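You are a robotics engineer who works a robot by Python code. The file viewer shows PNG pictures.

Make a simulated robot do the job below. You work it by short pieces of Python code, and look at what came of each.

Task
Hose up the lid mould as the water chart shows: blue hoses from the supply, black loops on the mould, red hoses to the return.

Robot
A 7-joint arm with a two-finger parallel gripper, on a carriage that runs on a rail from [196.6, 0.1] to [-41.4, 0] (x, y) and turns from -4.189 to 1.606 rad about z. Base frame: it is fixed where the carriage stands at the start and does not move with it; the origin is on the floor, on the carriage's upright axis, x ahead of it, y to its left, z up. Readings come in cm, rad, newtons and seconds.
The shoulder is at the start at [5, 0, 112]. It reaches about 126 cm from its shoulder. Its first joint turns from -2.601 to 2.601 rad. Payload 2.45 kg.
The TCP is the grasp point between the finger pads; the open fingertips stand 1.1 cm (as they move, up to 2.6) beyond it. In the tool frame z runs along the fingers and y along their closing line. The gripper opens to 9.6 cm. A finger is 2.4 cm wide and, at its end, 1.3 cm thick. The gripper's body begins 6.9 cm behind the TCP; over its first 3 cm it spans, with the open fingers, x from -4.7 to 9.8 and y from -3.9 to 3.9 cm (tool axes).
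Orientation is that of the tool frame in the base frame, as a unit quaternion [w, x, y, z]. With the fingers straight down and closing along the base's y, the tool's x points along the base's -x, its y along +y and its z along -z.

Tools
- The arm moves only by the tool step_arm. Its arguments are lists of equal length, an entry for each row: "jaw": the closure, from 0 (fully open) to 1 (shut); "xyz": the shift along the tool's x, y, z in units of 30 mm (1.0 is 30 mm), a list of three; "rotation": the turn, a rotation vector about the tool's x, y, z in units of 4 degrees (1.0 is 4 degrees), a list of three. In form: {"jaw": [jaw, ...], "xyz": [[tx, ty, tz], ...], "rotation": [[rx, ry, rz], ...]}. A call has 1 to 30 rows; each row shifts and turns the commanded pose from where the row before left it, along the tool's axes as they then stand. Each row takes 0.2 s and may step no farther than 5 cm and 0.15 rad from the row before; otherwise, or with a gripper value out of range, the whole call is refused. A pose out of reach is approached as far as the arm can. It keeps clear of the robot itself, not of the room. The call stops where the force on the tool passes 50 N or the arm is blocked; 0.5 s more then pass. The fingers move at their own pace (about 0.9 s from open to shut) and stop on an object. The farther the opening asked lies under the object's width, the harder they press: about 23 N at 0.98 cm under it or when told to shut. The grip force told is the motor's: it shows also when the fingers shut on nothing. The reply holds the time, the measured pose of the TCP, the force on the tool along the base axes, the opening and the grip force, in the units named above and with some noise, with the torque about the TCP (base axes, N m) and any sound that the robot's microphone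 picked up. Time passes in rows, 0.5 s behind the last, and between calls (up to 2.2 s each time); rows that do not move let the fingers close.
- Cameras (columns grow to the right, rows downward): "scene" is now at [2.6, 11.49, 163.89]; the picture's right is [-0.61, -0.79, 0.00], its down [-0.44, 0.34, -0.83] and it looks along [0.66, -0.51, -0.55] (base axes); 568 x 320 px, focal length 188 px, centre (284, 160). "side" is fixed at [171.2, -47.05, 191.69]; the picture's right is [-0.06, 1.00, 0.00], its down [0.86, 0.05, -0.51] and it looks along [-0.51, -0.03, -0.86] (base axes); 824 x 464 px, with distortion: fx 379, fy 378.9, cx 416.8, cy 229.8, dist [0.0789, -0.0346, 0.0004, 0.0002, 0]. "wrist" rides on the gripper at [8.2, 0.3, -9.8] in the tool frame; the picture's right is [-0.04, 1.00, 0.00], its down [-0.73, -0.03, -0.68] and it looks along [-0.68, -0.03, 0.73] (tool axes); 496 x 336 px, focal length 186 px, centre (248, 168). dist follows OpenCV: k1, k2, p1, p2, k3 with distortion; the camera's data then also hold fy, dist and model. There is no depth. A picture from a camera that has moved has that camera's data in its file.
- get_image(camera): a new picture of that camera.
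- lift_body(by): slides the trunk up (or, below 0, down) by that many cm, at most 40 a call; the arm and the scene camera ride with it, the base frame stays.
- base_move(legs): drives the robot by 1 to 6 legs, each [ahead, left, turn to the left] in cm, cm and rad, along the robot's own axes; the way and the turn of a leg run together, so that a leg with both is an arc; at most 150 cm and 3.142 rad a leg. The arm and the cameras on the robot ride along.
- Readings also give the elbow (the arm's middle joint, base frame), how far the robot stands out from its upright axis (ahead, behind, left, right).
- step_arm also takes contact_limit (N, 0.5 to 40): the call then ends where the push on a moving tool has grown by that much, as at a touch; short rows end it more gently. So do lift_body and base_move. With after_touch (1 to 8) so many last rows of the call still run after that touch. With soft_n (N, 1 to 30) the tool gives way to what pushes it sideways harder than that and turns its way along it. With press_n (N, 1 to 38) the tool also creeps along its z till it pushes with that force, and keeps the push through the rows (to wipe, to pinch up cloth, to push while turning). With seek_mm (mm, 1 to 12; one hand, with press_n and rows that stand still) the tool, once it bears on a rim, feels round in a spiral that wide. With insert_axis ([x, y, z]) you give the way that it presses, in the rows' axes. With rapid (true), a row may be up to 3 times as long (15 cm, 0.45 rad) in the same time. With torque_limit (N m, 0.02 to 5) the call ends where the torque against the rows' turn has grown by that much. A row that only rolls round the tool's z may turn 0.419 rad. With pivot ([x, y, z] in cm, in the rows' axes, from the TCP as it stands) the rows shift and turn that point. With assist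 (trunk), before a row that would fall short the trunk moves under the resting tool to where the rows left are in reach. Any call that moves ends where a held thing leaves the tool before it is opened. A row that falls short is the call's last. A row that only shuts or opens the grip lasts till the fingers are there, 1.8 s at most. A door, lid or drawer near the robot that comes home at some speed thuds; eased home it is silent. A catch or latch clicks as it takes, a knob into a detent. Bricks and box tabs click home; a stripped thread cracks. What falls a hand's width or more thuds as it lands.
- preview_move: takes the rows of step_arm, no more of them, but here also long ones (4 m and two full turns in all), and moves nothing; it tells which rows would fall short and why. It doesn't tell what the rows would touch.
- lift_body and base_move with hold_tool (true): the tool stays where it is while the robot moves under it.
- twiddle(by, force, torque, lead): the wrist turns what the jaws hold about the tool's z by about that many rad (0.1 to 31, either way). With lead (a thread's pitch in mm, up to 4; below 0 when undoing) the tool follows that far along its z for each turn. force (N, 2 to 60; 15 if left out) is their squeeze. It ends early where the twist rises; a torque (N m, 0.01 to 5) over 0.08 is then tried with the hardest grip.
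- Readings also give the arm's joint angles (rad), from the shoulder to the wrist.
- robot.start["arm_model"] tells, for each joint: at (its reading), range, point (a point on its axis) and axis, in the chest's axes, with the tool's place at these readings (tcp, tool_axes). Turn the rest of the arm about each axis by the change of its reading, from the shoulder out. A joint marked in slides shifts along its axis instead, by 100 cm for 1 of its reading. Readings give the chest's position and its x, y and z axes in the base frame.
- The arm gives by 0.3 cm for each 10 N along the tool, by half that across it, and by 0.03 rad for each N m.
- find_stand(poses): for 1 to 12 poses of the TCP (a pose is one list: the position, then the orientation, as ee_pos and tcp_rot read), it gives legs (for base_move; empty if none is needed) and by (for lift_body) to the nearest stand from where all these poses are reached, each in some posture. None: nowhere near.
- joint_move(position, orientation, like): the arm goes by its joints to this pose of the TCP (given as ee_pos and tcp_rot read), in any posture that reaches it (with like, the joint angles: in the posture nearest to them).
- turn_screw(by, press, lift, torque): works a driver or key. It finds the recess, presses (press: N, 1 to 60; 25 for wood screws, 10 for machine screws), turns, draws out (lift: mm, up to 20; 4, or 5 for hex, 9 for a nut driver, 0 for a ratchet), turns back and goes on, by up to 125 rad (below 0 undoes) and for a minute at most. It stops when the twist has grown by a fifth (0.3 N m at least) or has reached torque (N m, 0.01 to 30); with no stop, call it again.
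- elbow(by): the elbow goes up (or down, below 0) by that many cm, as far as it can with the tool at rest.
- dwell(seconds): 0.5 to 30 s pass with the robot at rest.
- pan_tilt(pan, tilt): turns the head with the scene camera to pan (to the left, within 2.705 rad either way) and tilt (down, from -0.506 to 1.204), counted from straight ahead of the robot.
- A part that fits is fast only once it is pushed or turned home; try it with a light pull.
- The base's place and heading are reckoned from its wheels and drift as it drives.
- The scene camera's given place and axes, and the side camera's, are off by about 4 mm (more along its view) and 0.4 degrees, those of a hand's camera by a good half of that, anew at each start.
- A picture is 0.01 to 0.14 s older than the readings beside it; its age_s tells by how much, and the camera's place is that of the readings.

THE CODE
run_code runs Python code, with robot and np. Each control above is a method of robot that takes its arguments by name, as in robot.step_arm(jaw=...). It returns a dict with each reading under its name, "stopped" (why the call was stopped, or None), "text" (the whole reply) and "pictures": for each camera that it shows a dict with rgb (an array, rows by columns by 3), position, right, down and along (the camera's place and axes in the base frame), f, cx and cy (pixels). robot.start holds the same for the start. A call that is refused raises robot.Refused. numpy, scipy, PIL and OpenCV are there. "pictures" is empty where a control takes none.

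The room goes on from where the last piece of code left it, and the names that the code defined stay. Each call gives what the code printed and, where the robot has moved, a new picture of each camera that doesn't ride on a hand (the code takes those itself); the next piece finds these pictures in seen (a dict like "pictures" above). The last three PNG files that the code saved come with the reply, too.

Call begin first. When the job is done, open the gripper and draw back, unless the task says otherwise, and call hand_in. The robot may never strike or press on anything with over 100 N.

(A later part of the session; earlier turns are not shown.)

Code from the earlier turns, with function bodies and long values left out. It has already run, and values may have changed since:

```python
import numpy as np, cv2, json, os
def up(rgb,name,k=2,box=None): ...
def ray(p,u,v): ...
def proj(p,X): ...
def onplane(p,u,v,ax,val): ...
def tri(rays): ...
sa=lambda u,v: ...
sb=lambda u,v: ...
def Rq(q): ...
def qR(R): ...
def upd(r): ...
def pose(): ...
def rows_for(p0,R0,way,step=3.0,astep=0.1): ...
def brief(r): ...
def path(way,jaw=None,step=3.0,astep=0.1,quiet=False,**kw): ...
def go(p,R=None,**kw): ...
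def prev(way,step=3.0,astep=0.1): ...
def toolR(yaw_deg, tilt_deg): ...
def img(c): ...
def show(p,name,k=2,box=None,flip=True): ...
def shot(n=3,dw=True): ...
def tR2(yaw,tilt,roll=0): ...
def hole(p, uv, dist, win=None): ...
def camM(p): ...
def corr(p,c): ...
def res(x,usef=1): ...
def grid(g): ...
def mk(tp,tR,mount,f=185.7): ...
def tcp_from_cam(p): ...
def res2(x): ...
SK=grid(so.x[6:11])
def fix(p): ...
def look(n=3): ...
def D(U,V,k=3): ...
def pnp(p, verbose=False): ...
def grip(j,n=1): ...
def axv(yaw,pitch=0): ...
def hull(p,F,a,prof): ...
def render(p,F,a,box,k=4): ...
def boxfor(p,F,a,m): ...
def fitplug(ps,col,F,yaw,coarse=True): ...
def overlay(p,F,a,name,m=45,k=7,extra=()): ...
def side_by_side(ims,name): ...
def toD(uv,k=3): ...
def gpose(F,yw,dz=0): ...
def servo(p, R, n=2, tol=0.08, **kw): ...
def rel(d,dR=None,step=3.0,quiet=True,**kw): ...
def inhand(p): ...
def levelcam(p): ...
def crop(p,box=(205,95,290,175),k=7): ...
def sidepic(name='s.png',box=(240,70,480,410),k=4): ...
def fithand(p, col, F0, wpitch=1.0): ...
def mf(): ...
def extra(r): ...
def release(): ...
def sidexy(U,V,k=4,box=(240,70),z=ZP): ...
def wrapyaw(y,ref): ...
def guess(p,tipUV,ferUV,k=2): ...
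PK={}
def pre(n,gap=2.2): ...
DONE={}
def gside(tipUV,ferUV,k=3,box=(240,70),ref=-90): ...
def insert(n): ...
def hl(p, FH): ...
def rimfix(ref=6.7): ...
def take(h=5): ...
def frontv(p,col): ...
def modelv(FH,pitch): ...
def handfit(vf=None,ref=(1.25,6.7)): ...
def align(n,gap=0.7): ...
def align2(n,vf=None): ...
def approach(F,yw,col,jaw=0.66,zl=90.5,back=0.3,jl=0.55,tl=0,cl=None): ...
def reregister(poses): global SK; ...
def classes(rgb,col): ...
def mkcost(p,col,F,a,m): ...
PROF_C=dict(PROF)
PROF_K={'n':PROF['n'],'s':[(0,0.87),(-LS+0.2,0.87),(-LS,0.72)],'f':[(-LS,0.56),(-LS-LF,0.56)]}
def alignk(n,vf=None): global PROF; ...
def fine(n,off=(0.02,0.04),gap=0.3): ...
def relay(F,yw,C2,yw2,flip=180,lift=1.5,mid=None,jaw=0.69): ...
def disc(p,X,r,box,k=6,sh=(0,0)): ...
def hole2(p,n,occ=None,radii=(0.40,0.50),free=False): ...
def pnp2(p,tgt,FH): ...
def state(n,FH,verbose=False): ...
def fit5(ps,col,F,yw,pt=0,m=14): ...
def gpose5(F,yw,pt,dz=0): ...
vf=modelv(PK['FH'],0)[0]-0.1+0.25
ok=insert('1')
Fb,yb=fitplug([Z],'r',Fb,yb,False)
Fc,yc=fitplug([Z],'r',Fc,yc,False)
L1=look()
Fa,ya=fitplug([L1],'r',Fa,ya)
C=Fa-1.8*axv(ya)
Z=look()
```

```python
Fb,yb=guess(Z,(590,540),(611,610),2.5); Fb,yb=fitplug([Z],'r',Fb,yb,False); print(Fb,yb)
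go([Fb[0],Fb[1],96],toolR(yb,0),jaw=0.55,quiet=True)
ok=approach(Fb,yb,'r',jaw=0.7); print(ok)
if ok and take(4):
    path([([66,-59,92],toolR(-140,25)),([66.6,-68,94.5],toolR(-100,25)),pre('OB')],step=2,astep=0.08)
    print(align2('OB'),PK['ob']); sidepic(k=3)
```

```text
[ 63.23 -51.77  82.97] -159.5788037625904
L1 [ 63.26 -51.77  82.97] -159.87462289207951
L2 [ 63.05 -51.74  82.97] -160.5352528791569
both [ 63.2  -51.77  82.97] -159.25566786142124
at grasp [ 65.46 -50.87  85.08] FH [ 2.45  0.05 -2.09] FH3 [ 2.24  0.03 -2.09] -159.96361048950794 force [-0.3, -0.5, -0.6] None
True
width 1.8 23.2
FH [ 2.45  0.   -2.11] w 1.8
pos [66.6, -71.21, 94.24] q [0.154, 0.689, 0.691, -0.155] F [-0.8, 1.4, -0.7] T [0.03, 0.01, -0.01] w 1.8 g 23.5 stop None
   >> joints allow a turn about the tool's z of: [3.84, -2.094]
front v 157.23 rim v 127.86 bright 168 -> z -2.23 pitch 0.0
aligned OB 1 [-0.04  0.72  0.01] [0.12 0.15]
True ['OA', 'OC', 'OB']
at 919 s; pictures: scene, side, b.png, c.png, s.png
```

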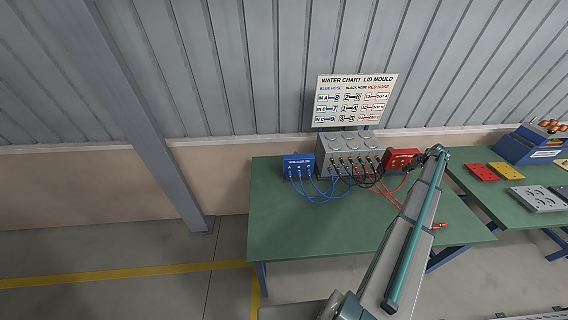

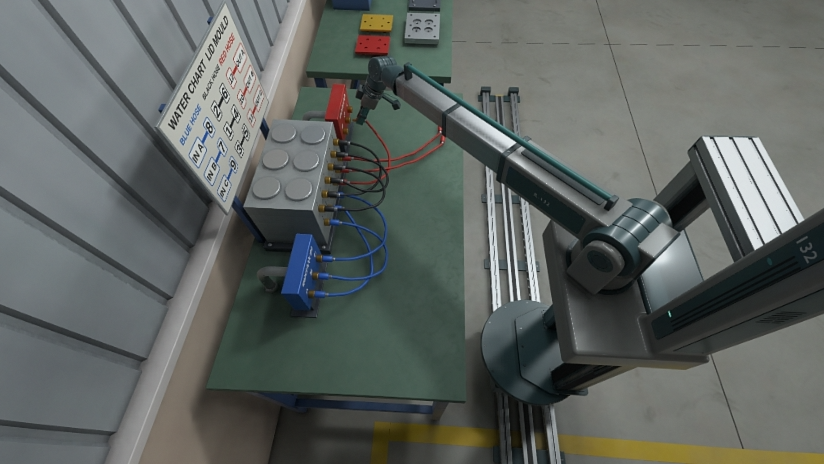

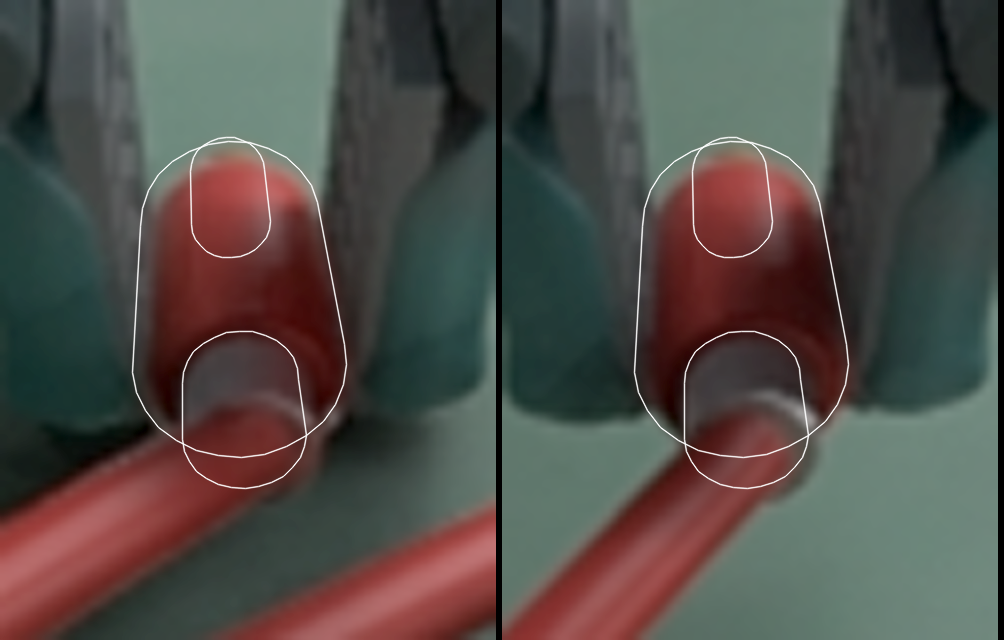

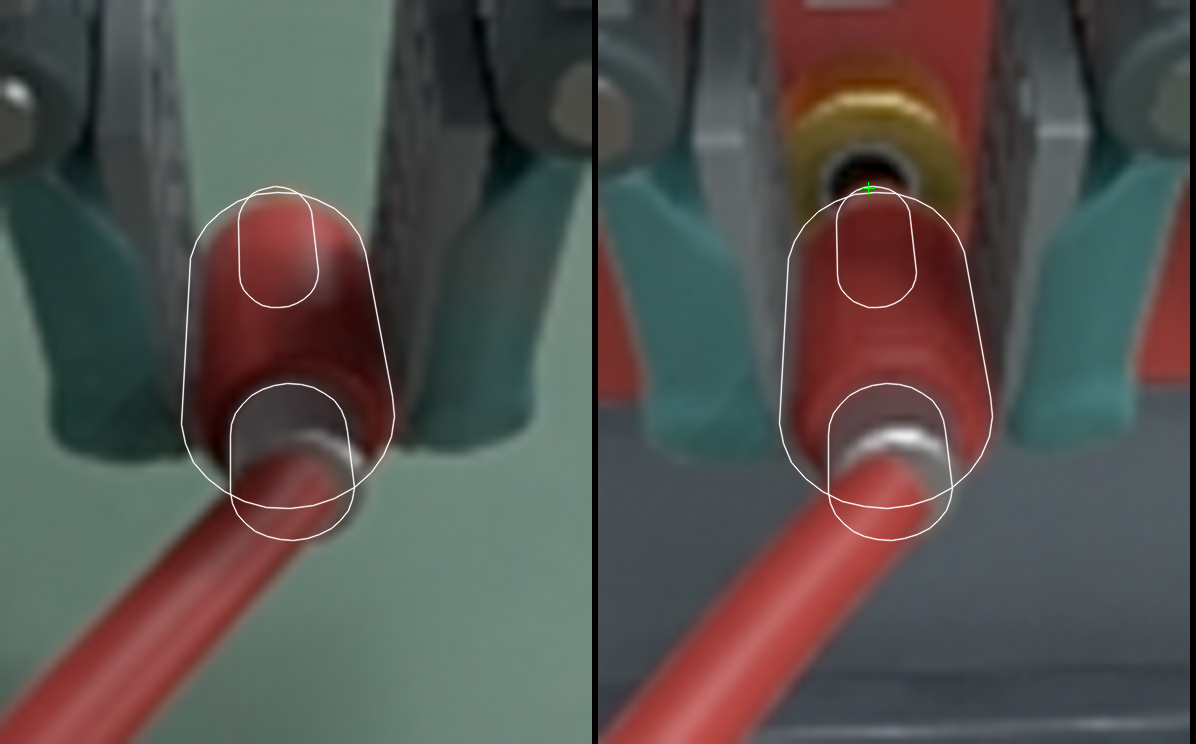

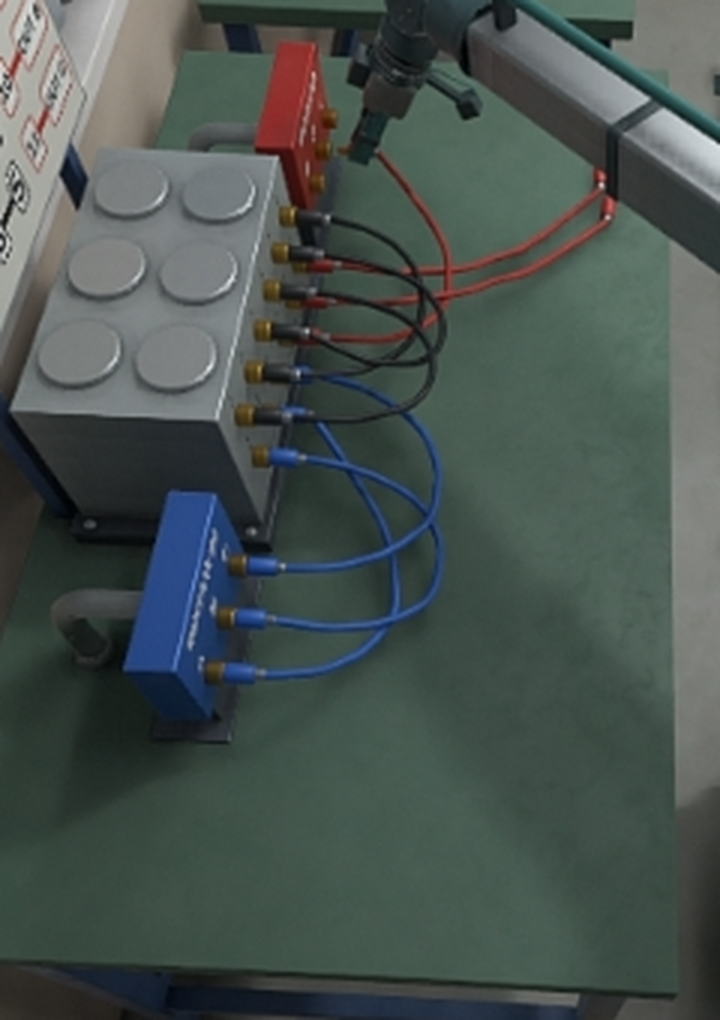

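```python
fine('OB',off=(0.03,0.02),gap=0.5)
ok=insert('OB'); print(ok)
if ok:
    release()
    path([([68,-58,104],toolR(-130,10)),([66,-48,98],toolR(-175,0))],jaw=0.1,quiet=True)
    Z=look(); show(Z,'b.png',2.5); sidepic(k=3)
```

```text
fine 1 [ 0.04  0.52 -0.01]
entered [ 0.05 -0.58 -0.01] [ 0.38  4.82 -0.57]
  push [ 0.7   5.23 -1.13] 
  push [ 1.47  8.44 -1.07] 
  push [ 0.9  12.63 -1.14] 
  push [ 1.9  15.14 -1.89] 
  push [ 1.08 16.   -2.4 ] 
  push [ 0.75 13.41 -1.69] heard: snap
snap True depth [ 0.03 -1.56  0.02]
pull [-0.34 -6.62 -2.18] depth [ 0.03 -1.56  0.04]
True
at 944 s; pictures: scene, side, d.png, b.png, s.png
```

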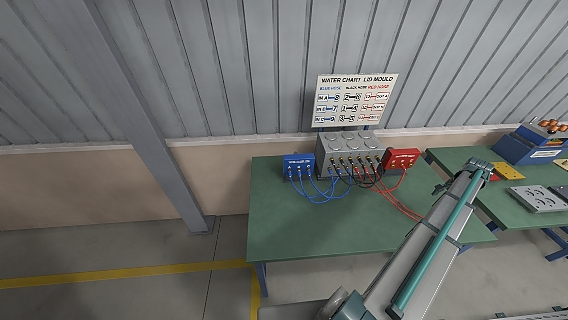

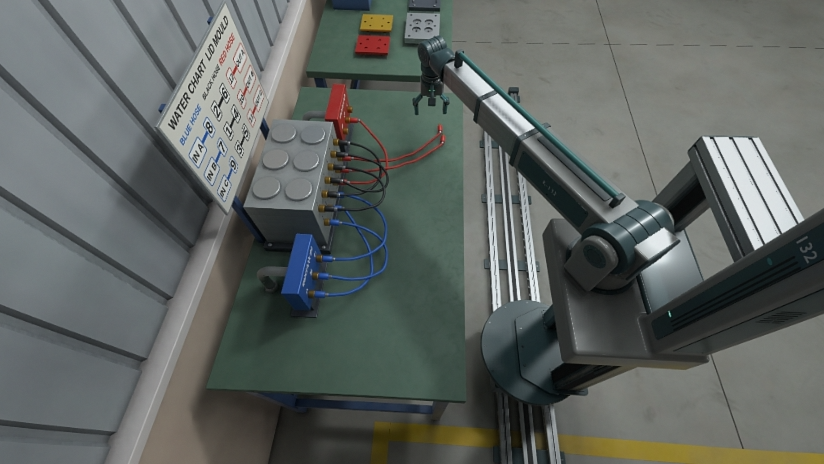

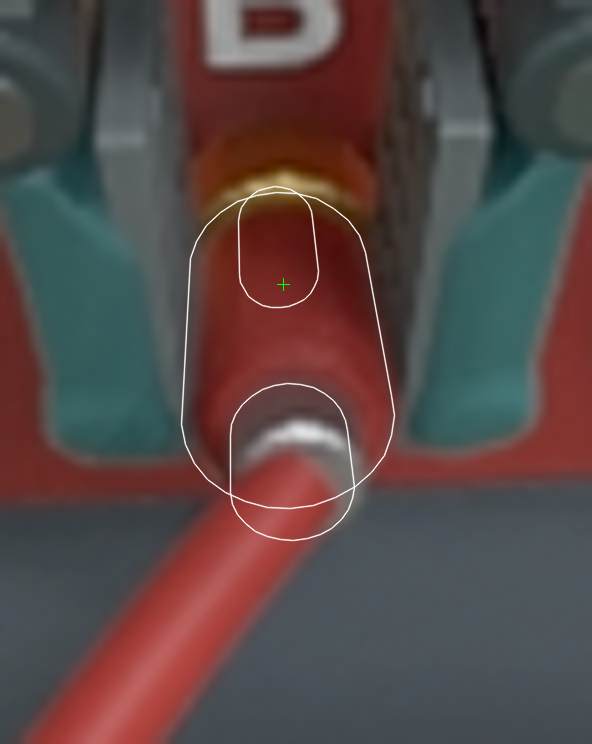

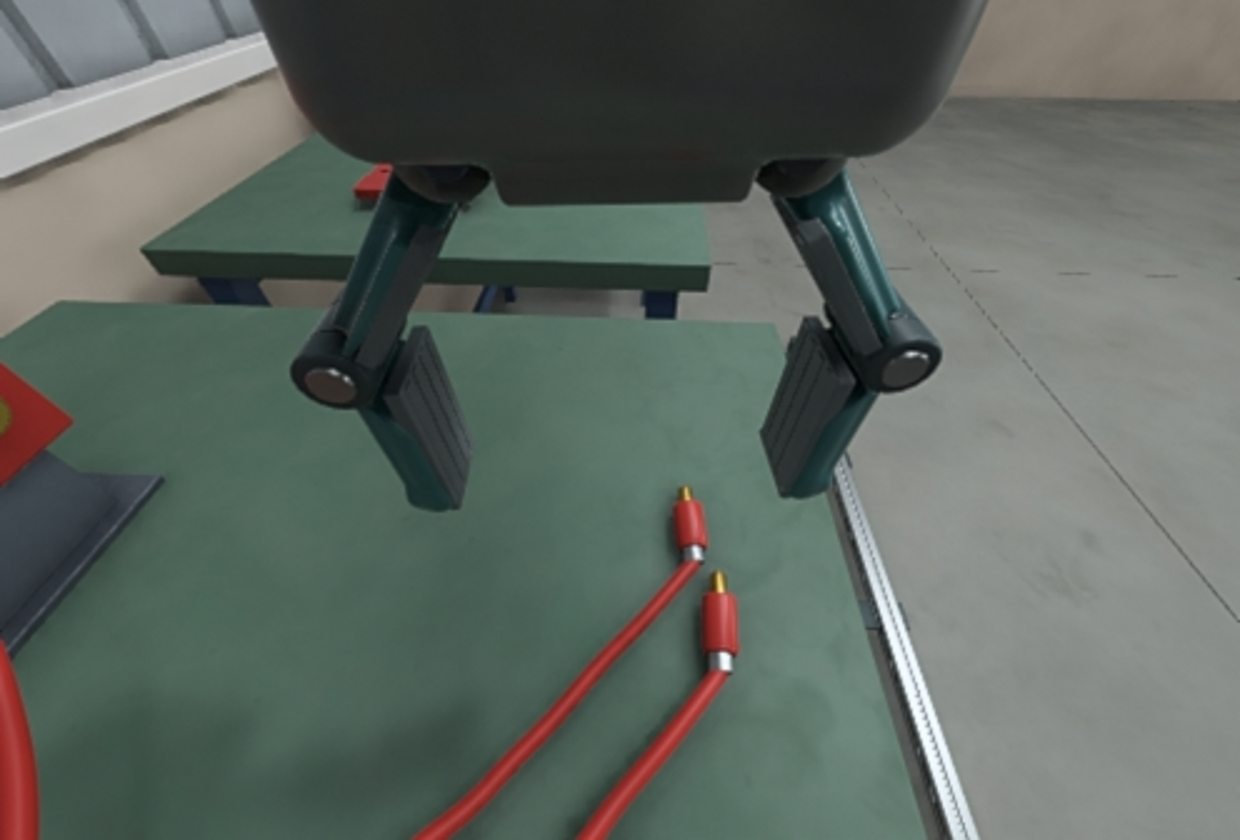

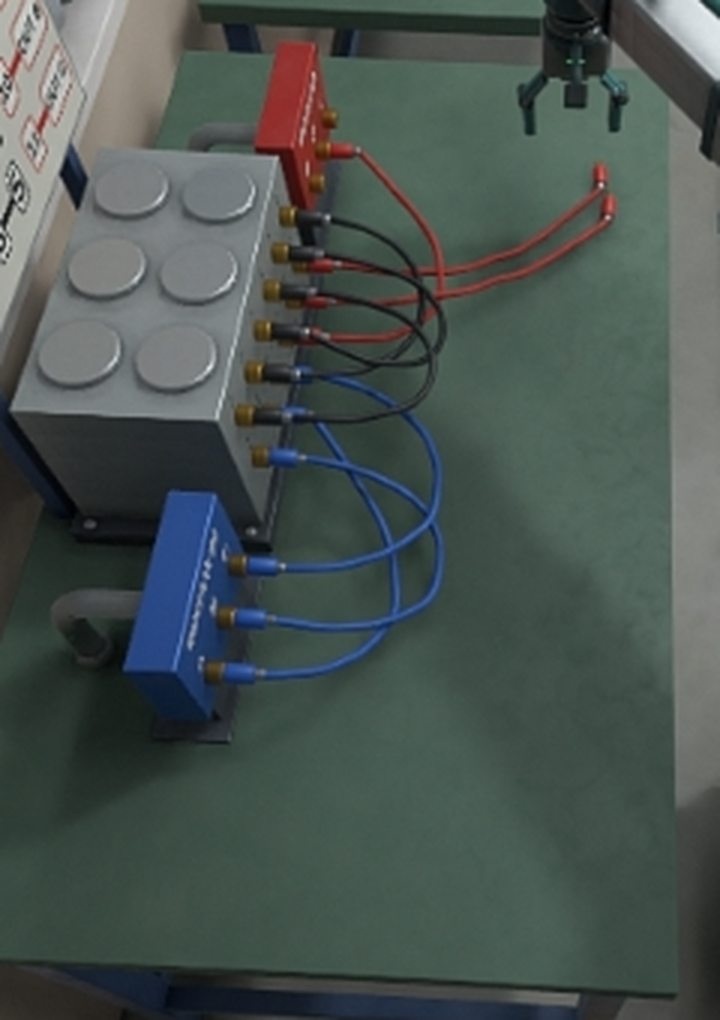

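```python
Fa,ya=guess(Z,(684,486),(694,553),2.5); Fa,ya=fitplug([Z],'r',Fa,ya,False); print(Fa,ya)
go([Fa[0],Fa[1],95],toolR(ya,0),jaw=0.55,quiet=True)
ok=approach(Fa,ya,'r',jaw=0.69); print(ok)
if ok and take(2):
    path([([62,-48,91],toolR(-170,25)),([68,-57,97],toolR(-145,25)),([72,-66,97.5],toolR(-105,25)),(pre('OA')[0]+[0,0,2],pre('OA')[1]),pre('OA')],step=2,astep=0.08)
    print(align2('OA'),PK['ob']); sidepic(k=3)
```

```text
[ 58.56 -44.24  82.97] -176.72066588594583
L1 [ 58.45 -44.32  82.97] -176.5300332995288
L2 [ 58.62 -44.21  82.97] -176.42652991581772
both [ 58.5  -44.3   82.97] -174.9164791887442
at grasp [ 61.11 -44.12  85.09] FH [ 2.62 -0.07 -2.11] FH3 [ 2.67 -0.04 -2.11] -174.9886398499226 force [-0.1, 0.3, -0.4] None
True
width 1.78 23.0
FH [ 2.62  0.   -2.12] w 1.78
pos [72.34, -71.19, 94.23] q [0.151, 0.692, 0.69, -0.152] F [-0.2, -0.8, 0.1] T [0.02, 0.04, 0.0] w 1.78 g 23.2 stop None
   >> joints allow a turn about the tool's z of: [3.84, -2.094]
front v 159.17 rim v 130.77 bright 169 -> z -2.13 pitch -0.5
aligned OA 2 [ 0.01  0.68 -0.05] [ 0.33 -0.24]
True ['OC', 'OA']
at 964 s; pictures: scene, side, b.png, c.png, s.png
```

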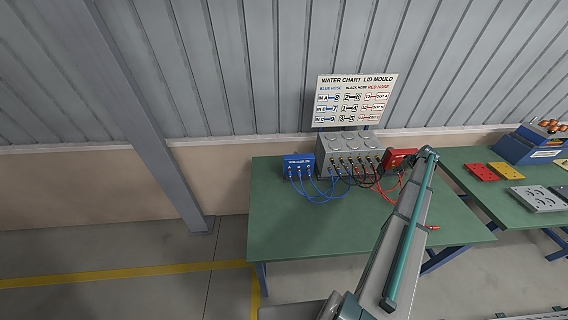

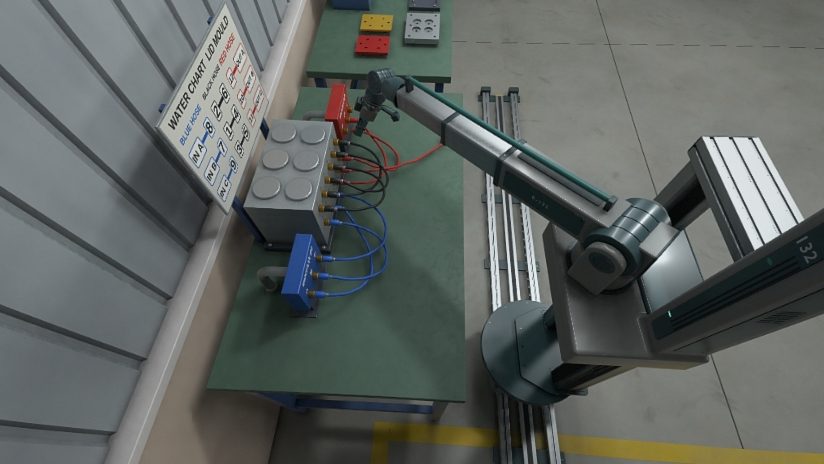

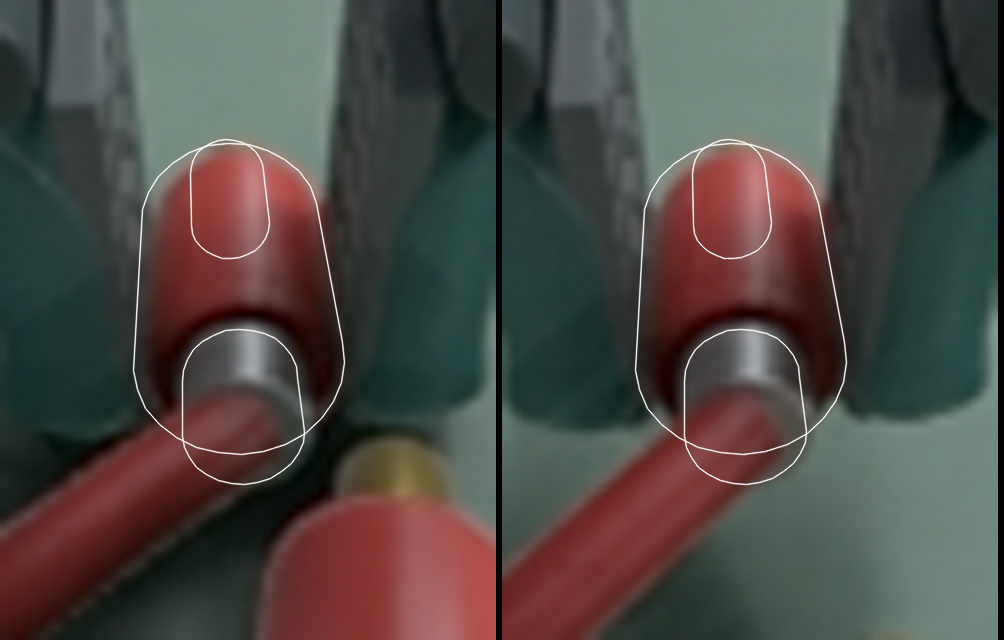

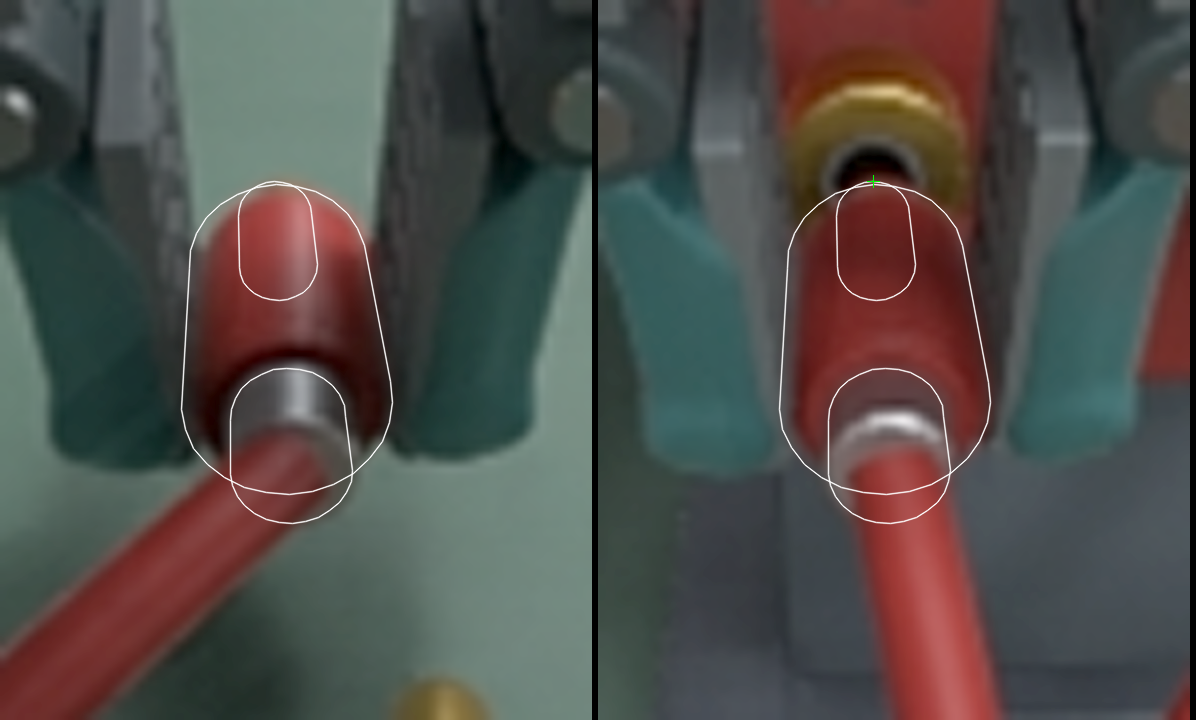

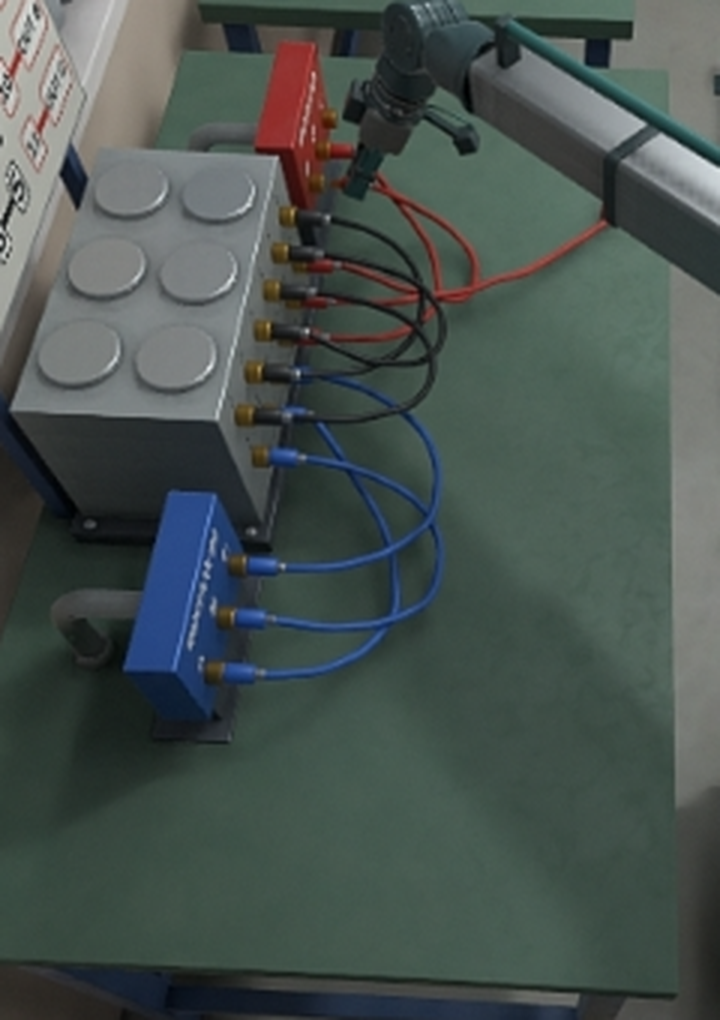

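```python
fine('OA',off=(0.03,0.02),gap=0.5)
ok=insert('OA'); print(ok)
if ok:
    release()
    path([([68,-58,104],toolR(-130,10)),([68,-47,98],toolR(-175,0))],jaw=0.1,quiet=True)
    Z=look(); show(Z,'b.png',2.5); sidepic(k=3)
```

```text
fine 1 [0.06 0.46 0.02]
entered [ 0.03 -0.53 -0.02] [ 0.58  3.89 -2.72]
  push [-0.58  4.26 -2.48] 
  push [ 1.17  7.53 -2.67] 
  push [ 0.07 11.65 -2.9 ] 
  push [ 0.12 13.99 -2.93] 
  push [ 0.13 15.93 -1.46] 
  push [ 0.01 12.15 -1.71] heard: snap
snap True depth [ 0.08 -1.45  0.05]
pull [-1.6  -7.71 -2.03] depth [ 0.03 -1.51  0.04]
True
at 989 s; pictures: scene, side, d.png, b.png, s.png
```

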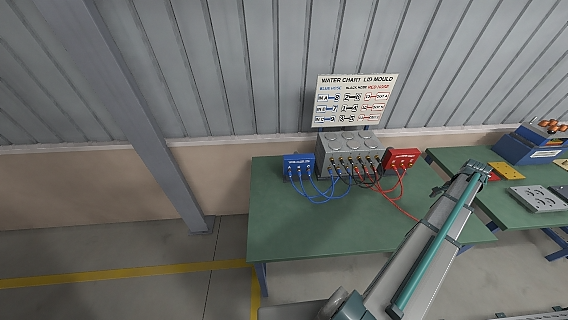

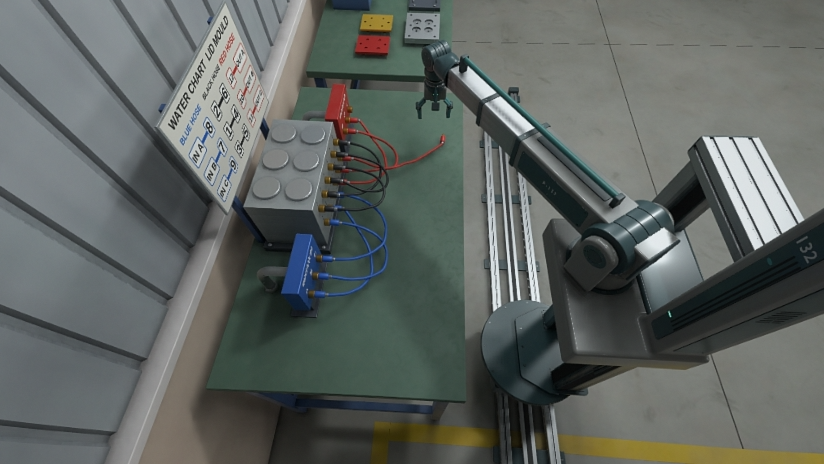

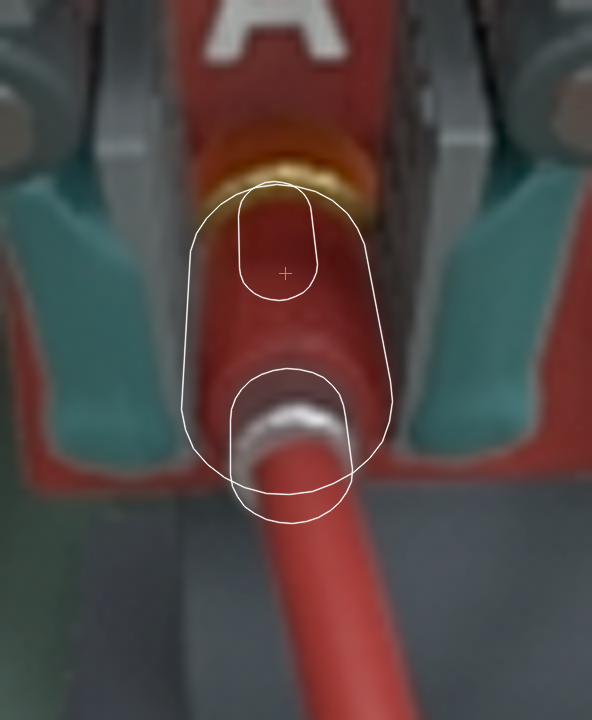

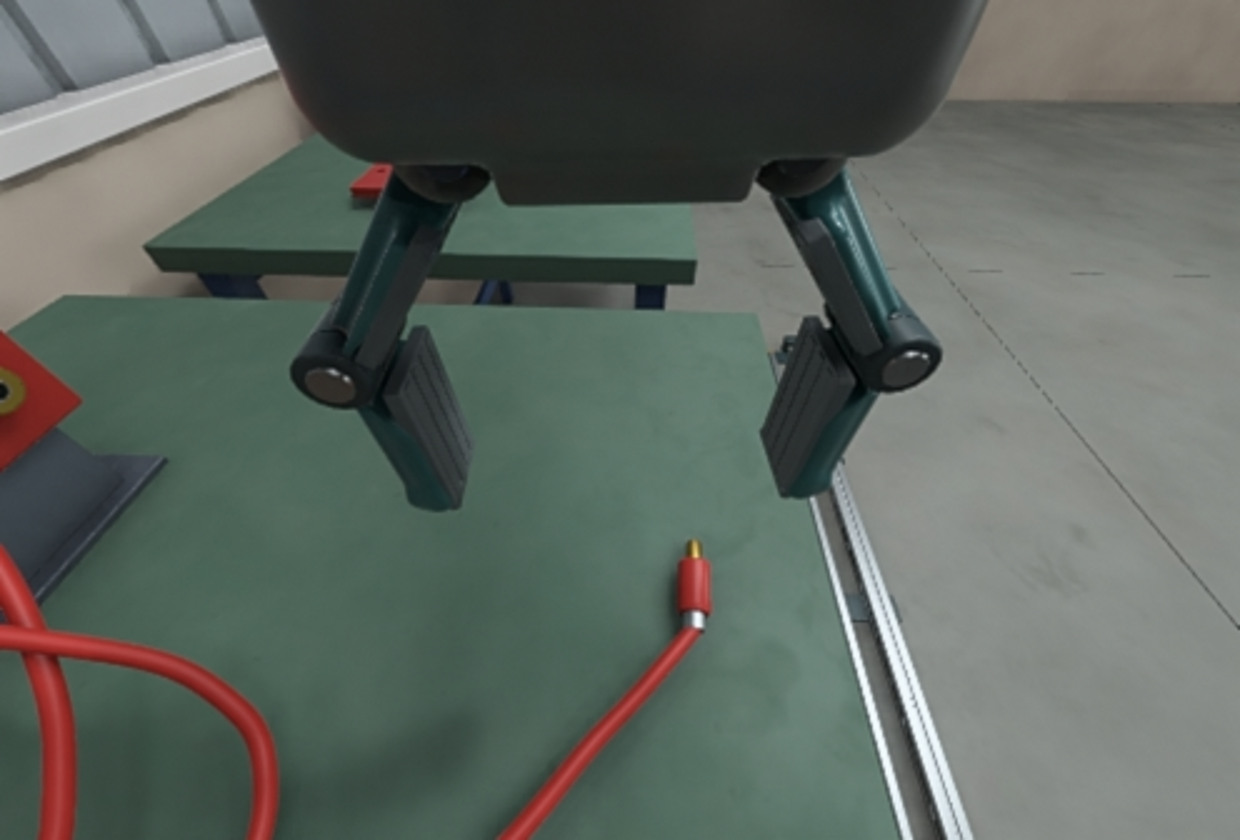

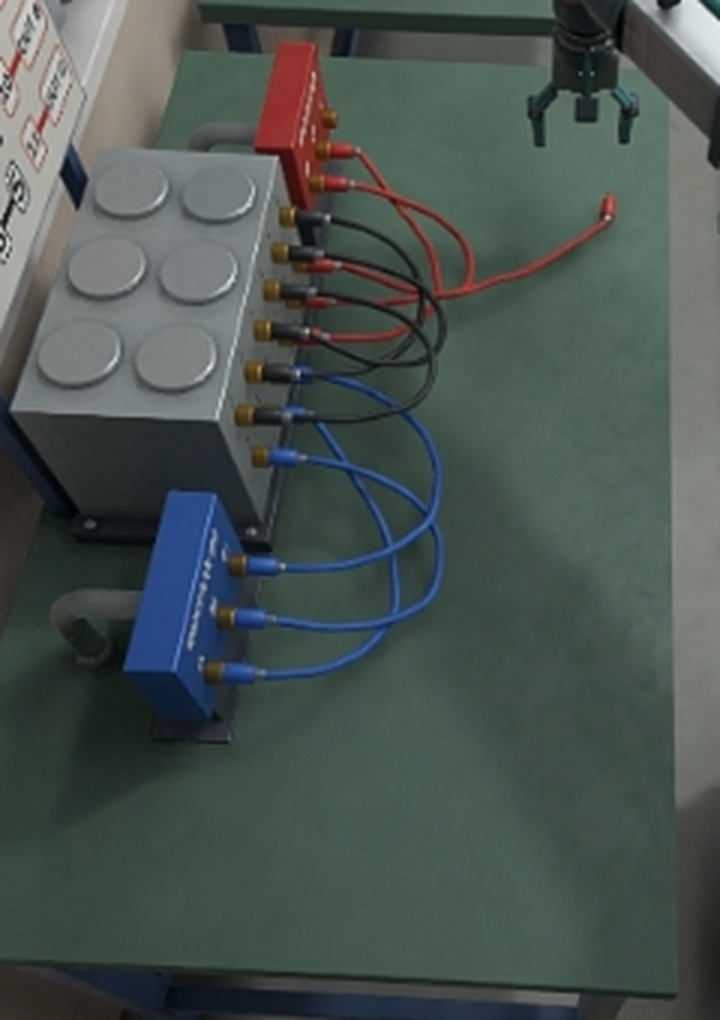

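```python
Fc,yc=guess(Z,(694,540),(694,620),2.5); Fc,yc=fitplug([Z],'r',Fc,yc,False); print(Fc,yc)
go([Fc[0],Fc[1],95],toolR(yc,0),jaw=0.55,quiet=True)
ok=approach(Fc,yc,'r'); print(ok)
if ok and take(4):
    r=path([([67,-48,99],toolR(-175,25)),([64,-57,101],toolR(-145,25)),([61.5,-67,98],toolR(-105,25)),(pre('OC')[0]+[0,0,1.5],pre('OC')[1]),pre('OC')],step=2,astep=0.08,contact_limit=6)
    if not r['stopped']: print(align2('OC'),PK['ob'])
    sidepic(k=3)
```

```text
[ 64.07 -42.89  82.97] -184.1022822219103
L1 [ 64.07 -42.89  82.97] -184.15851081787622
L2 [ 63.98 -42.84  82.97] -183.81778145791102
both [ 64.06 -42.9   82.97] -182.9445597887575
at grasp [ 66.64 -42.99  85.07] FH [ 2.58  0.03 -2.1 ] FH3 [ 2.64  0.04 -2.1 ] -181.96765411965586 force [0.3, -0.9, 0.6] None
True
width 1.8 22.9
FH [ 2.58  0.   -2.11] w 1.8
pos [61.07, -71.1, 94.17] q [0.154, 0.691, 0.689, -0.152] F [0.0, -0.3, -0.4] T [0.0, 0.01, 0.02] w 1.8 g 23.2 stop None
   >> joints allow a turn about the tool's z of: [3.84, -1.92]
front v 158.51 rim v 130.14 bright 172 -> z -2.18 pitch -0.8
aligned OC 1 [-0.04  0.79  0.03] [-0.2   0.19]
True ['OC']
at 1019 s; pictures: scene, side, b.png, c.png, s.png
```

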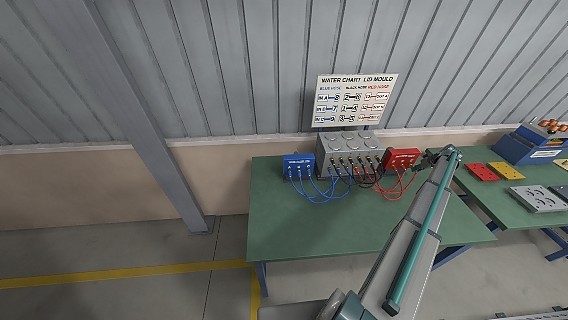

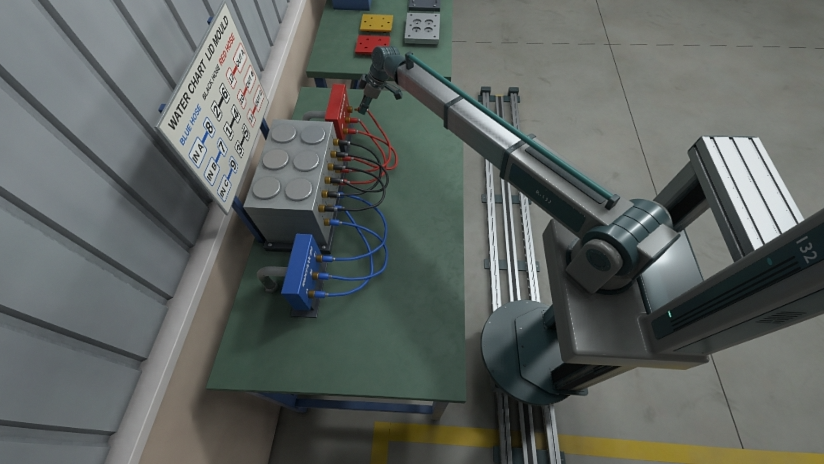

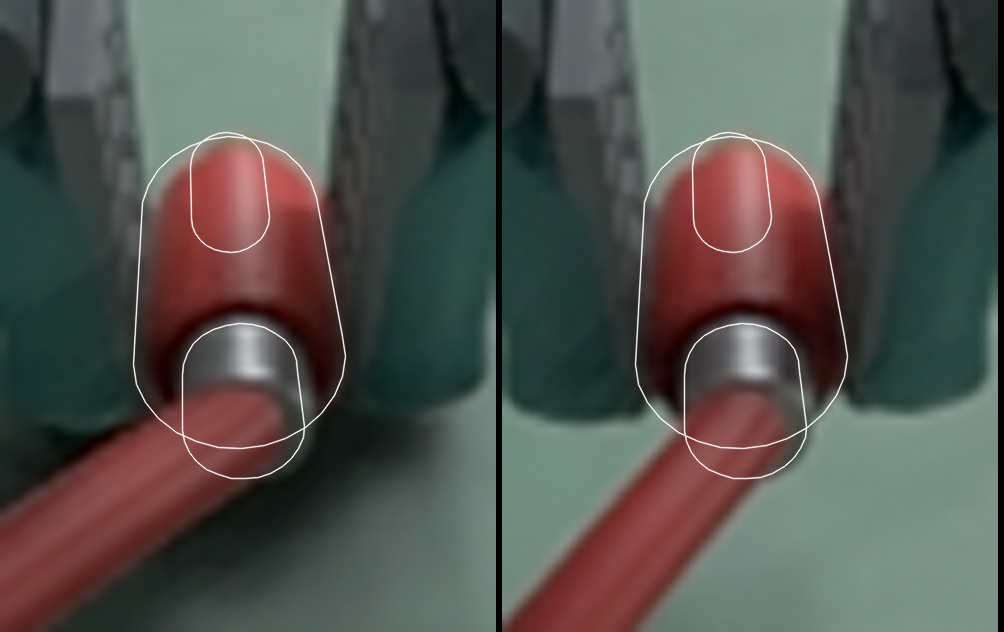

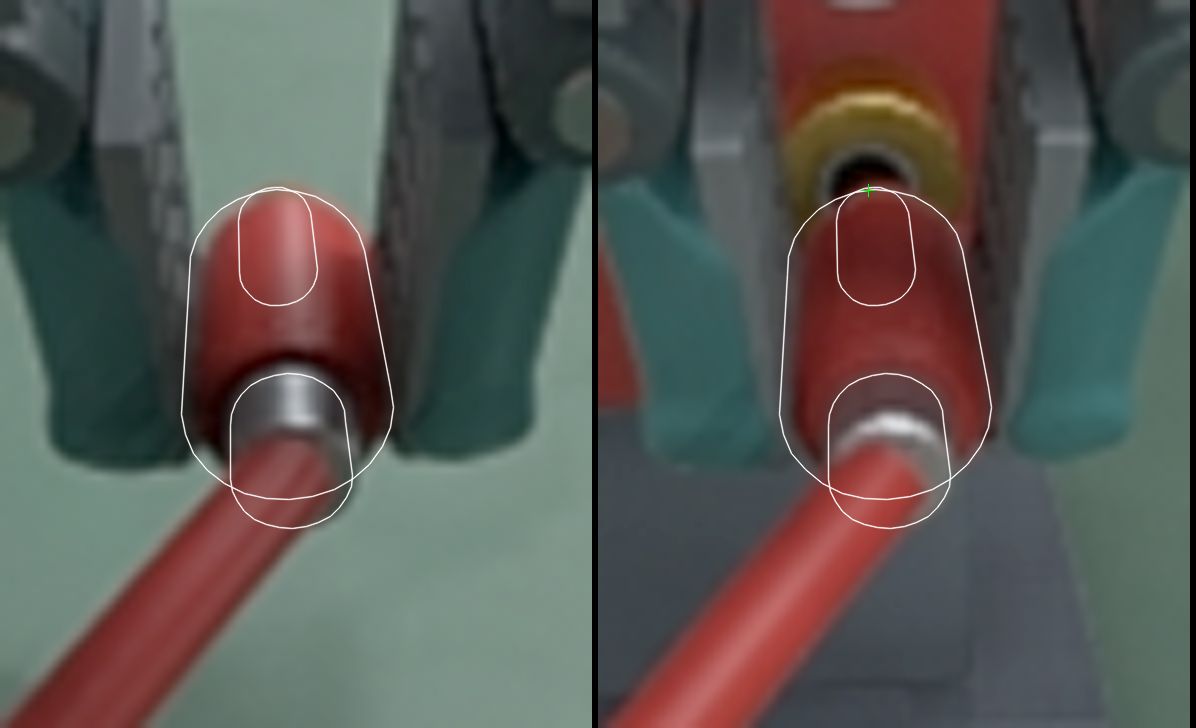

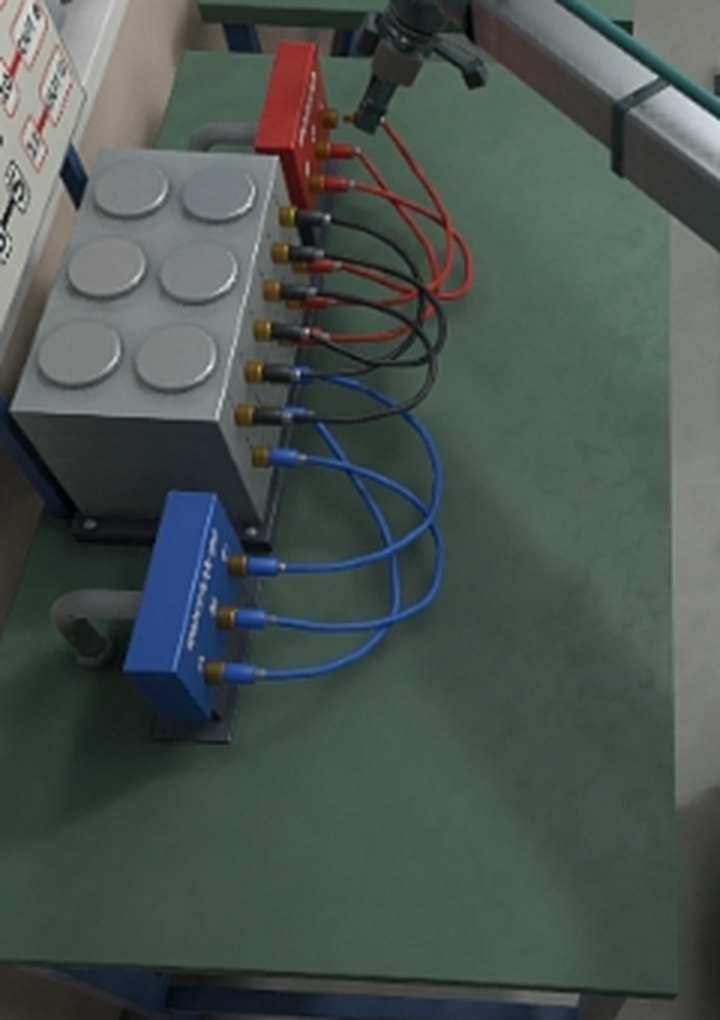

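```python
fine('OC',off=(0.03,0.02),gap=0.55)
ok=insert('OC'); print(ok,len(DONE))
if ok:
    release()
    path([([68,-66,108],toolR(-90,15)),([78,-68,110],toolR(-90,0))],jaw=0.0,quiet=True)
    V1=look(); show(V1,'a.png',3)
    go([97.6,-68,114],toolR(-90,0),quiet=True); V2=look(); show(V2,'b.png',3)
    go([117,-68,111],toolR(-90,0),quiet=True); V3=look(); show(V3,'c.png',3)
```

```text
fine 2 [0.03 0.65 0.04]
entered [ 0.01 -0.51  0.03] [ 2.1   4.62 -2.54]
  push [ 1.77  5.3  -0.61] 
  push [ 2.09  8.96 -1.28] 
  push [ 0.93 13.75 -1.24] 
  push [ 0.7  16.   -1.65] 
  push [ 0.22 11.83 -1.7 ] heard: snap
snap True depth [ 0.06 -1.47  0.01]
pull [-1.3  -7.16 -1.7 ] depth [ 0.06 -1.47 -0.04]
True 18
at 1048 s; pictures: scene, side, a.png, b.png, c.png
```

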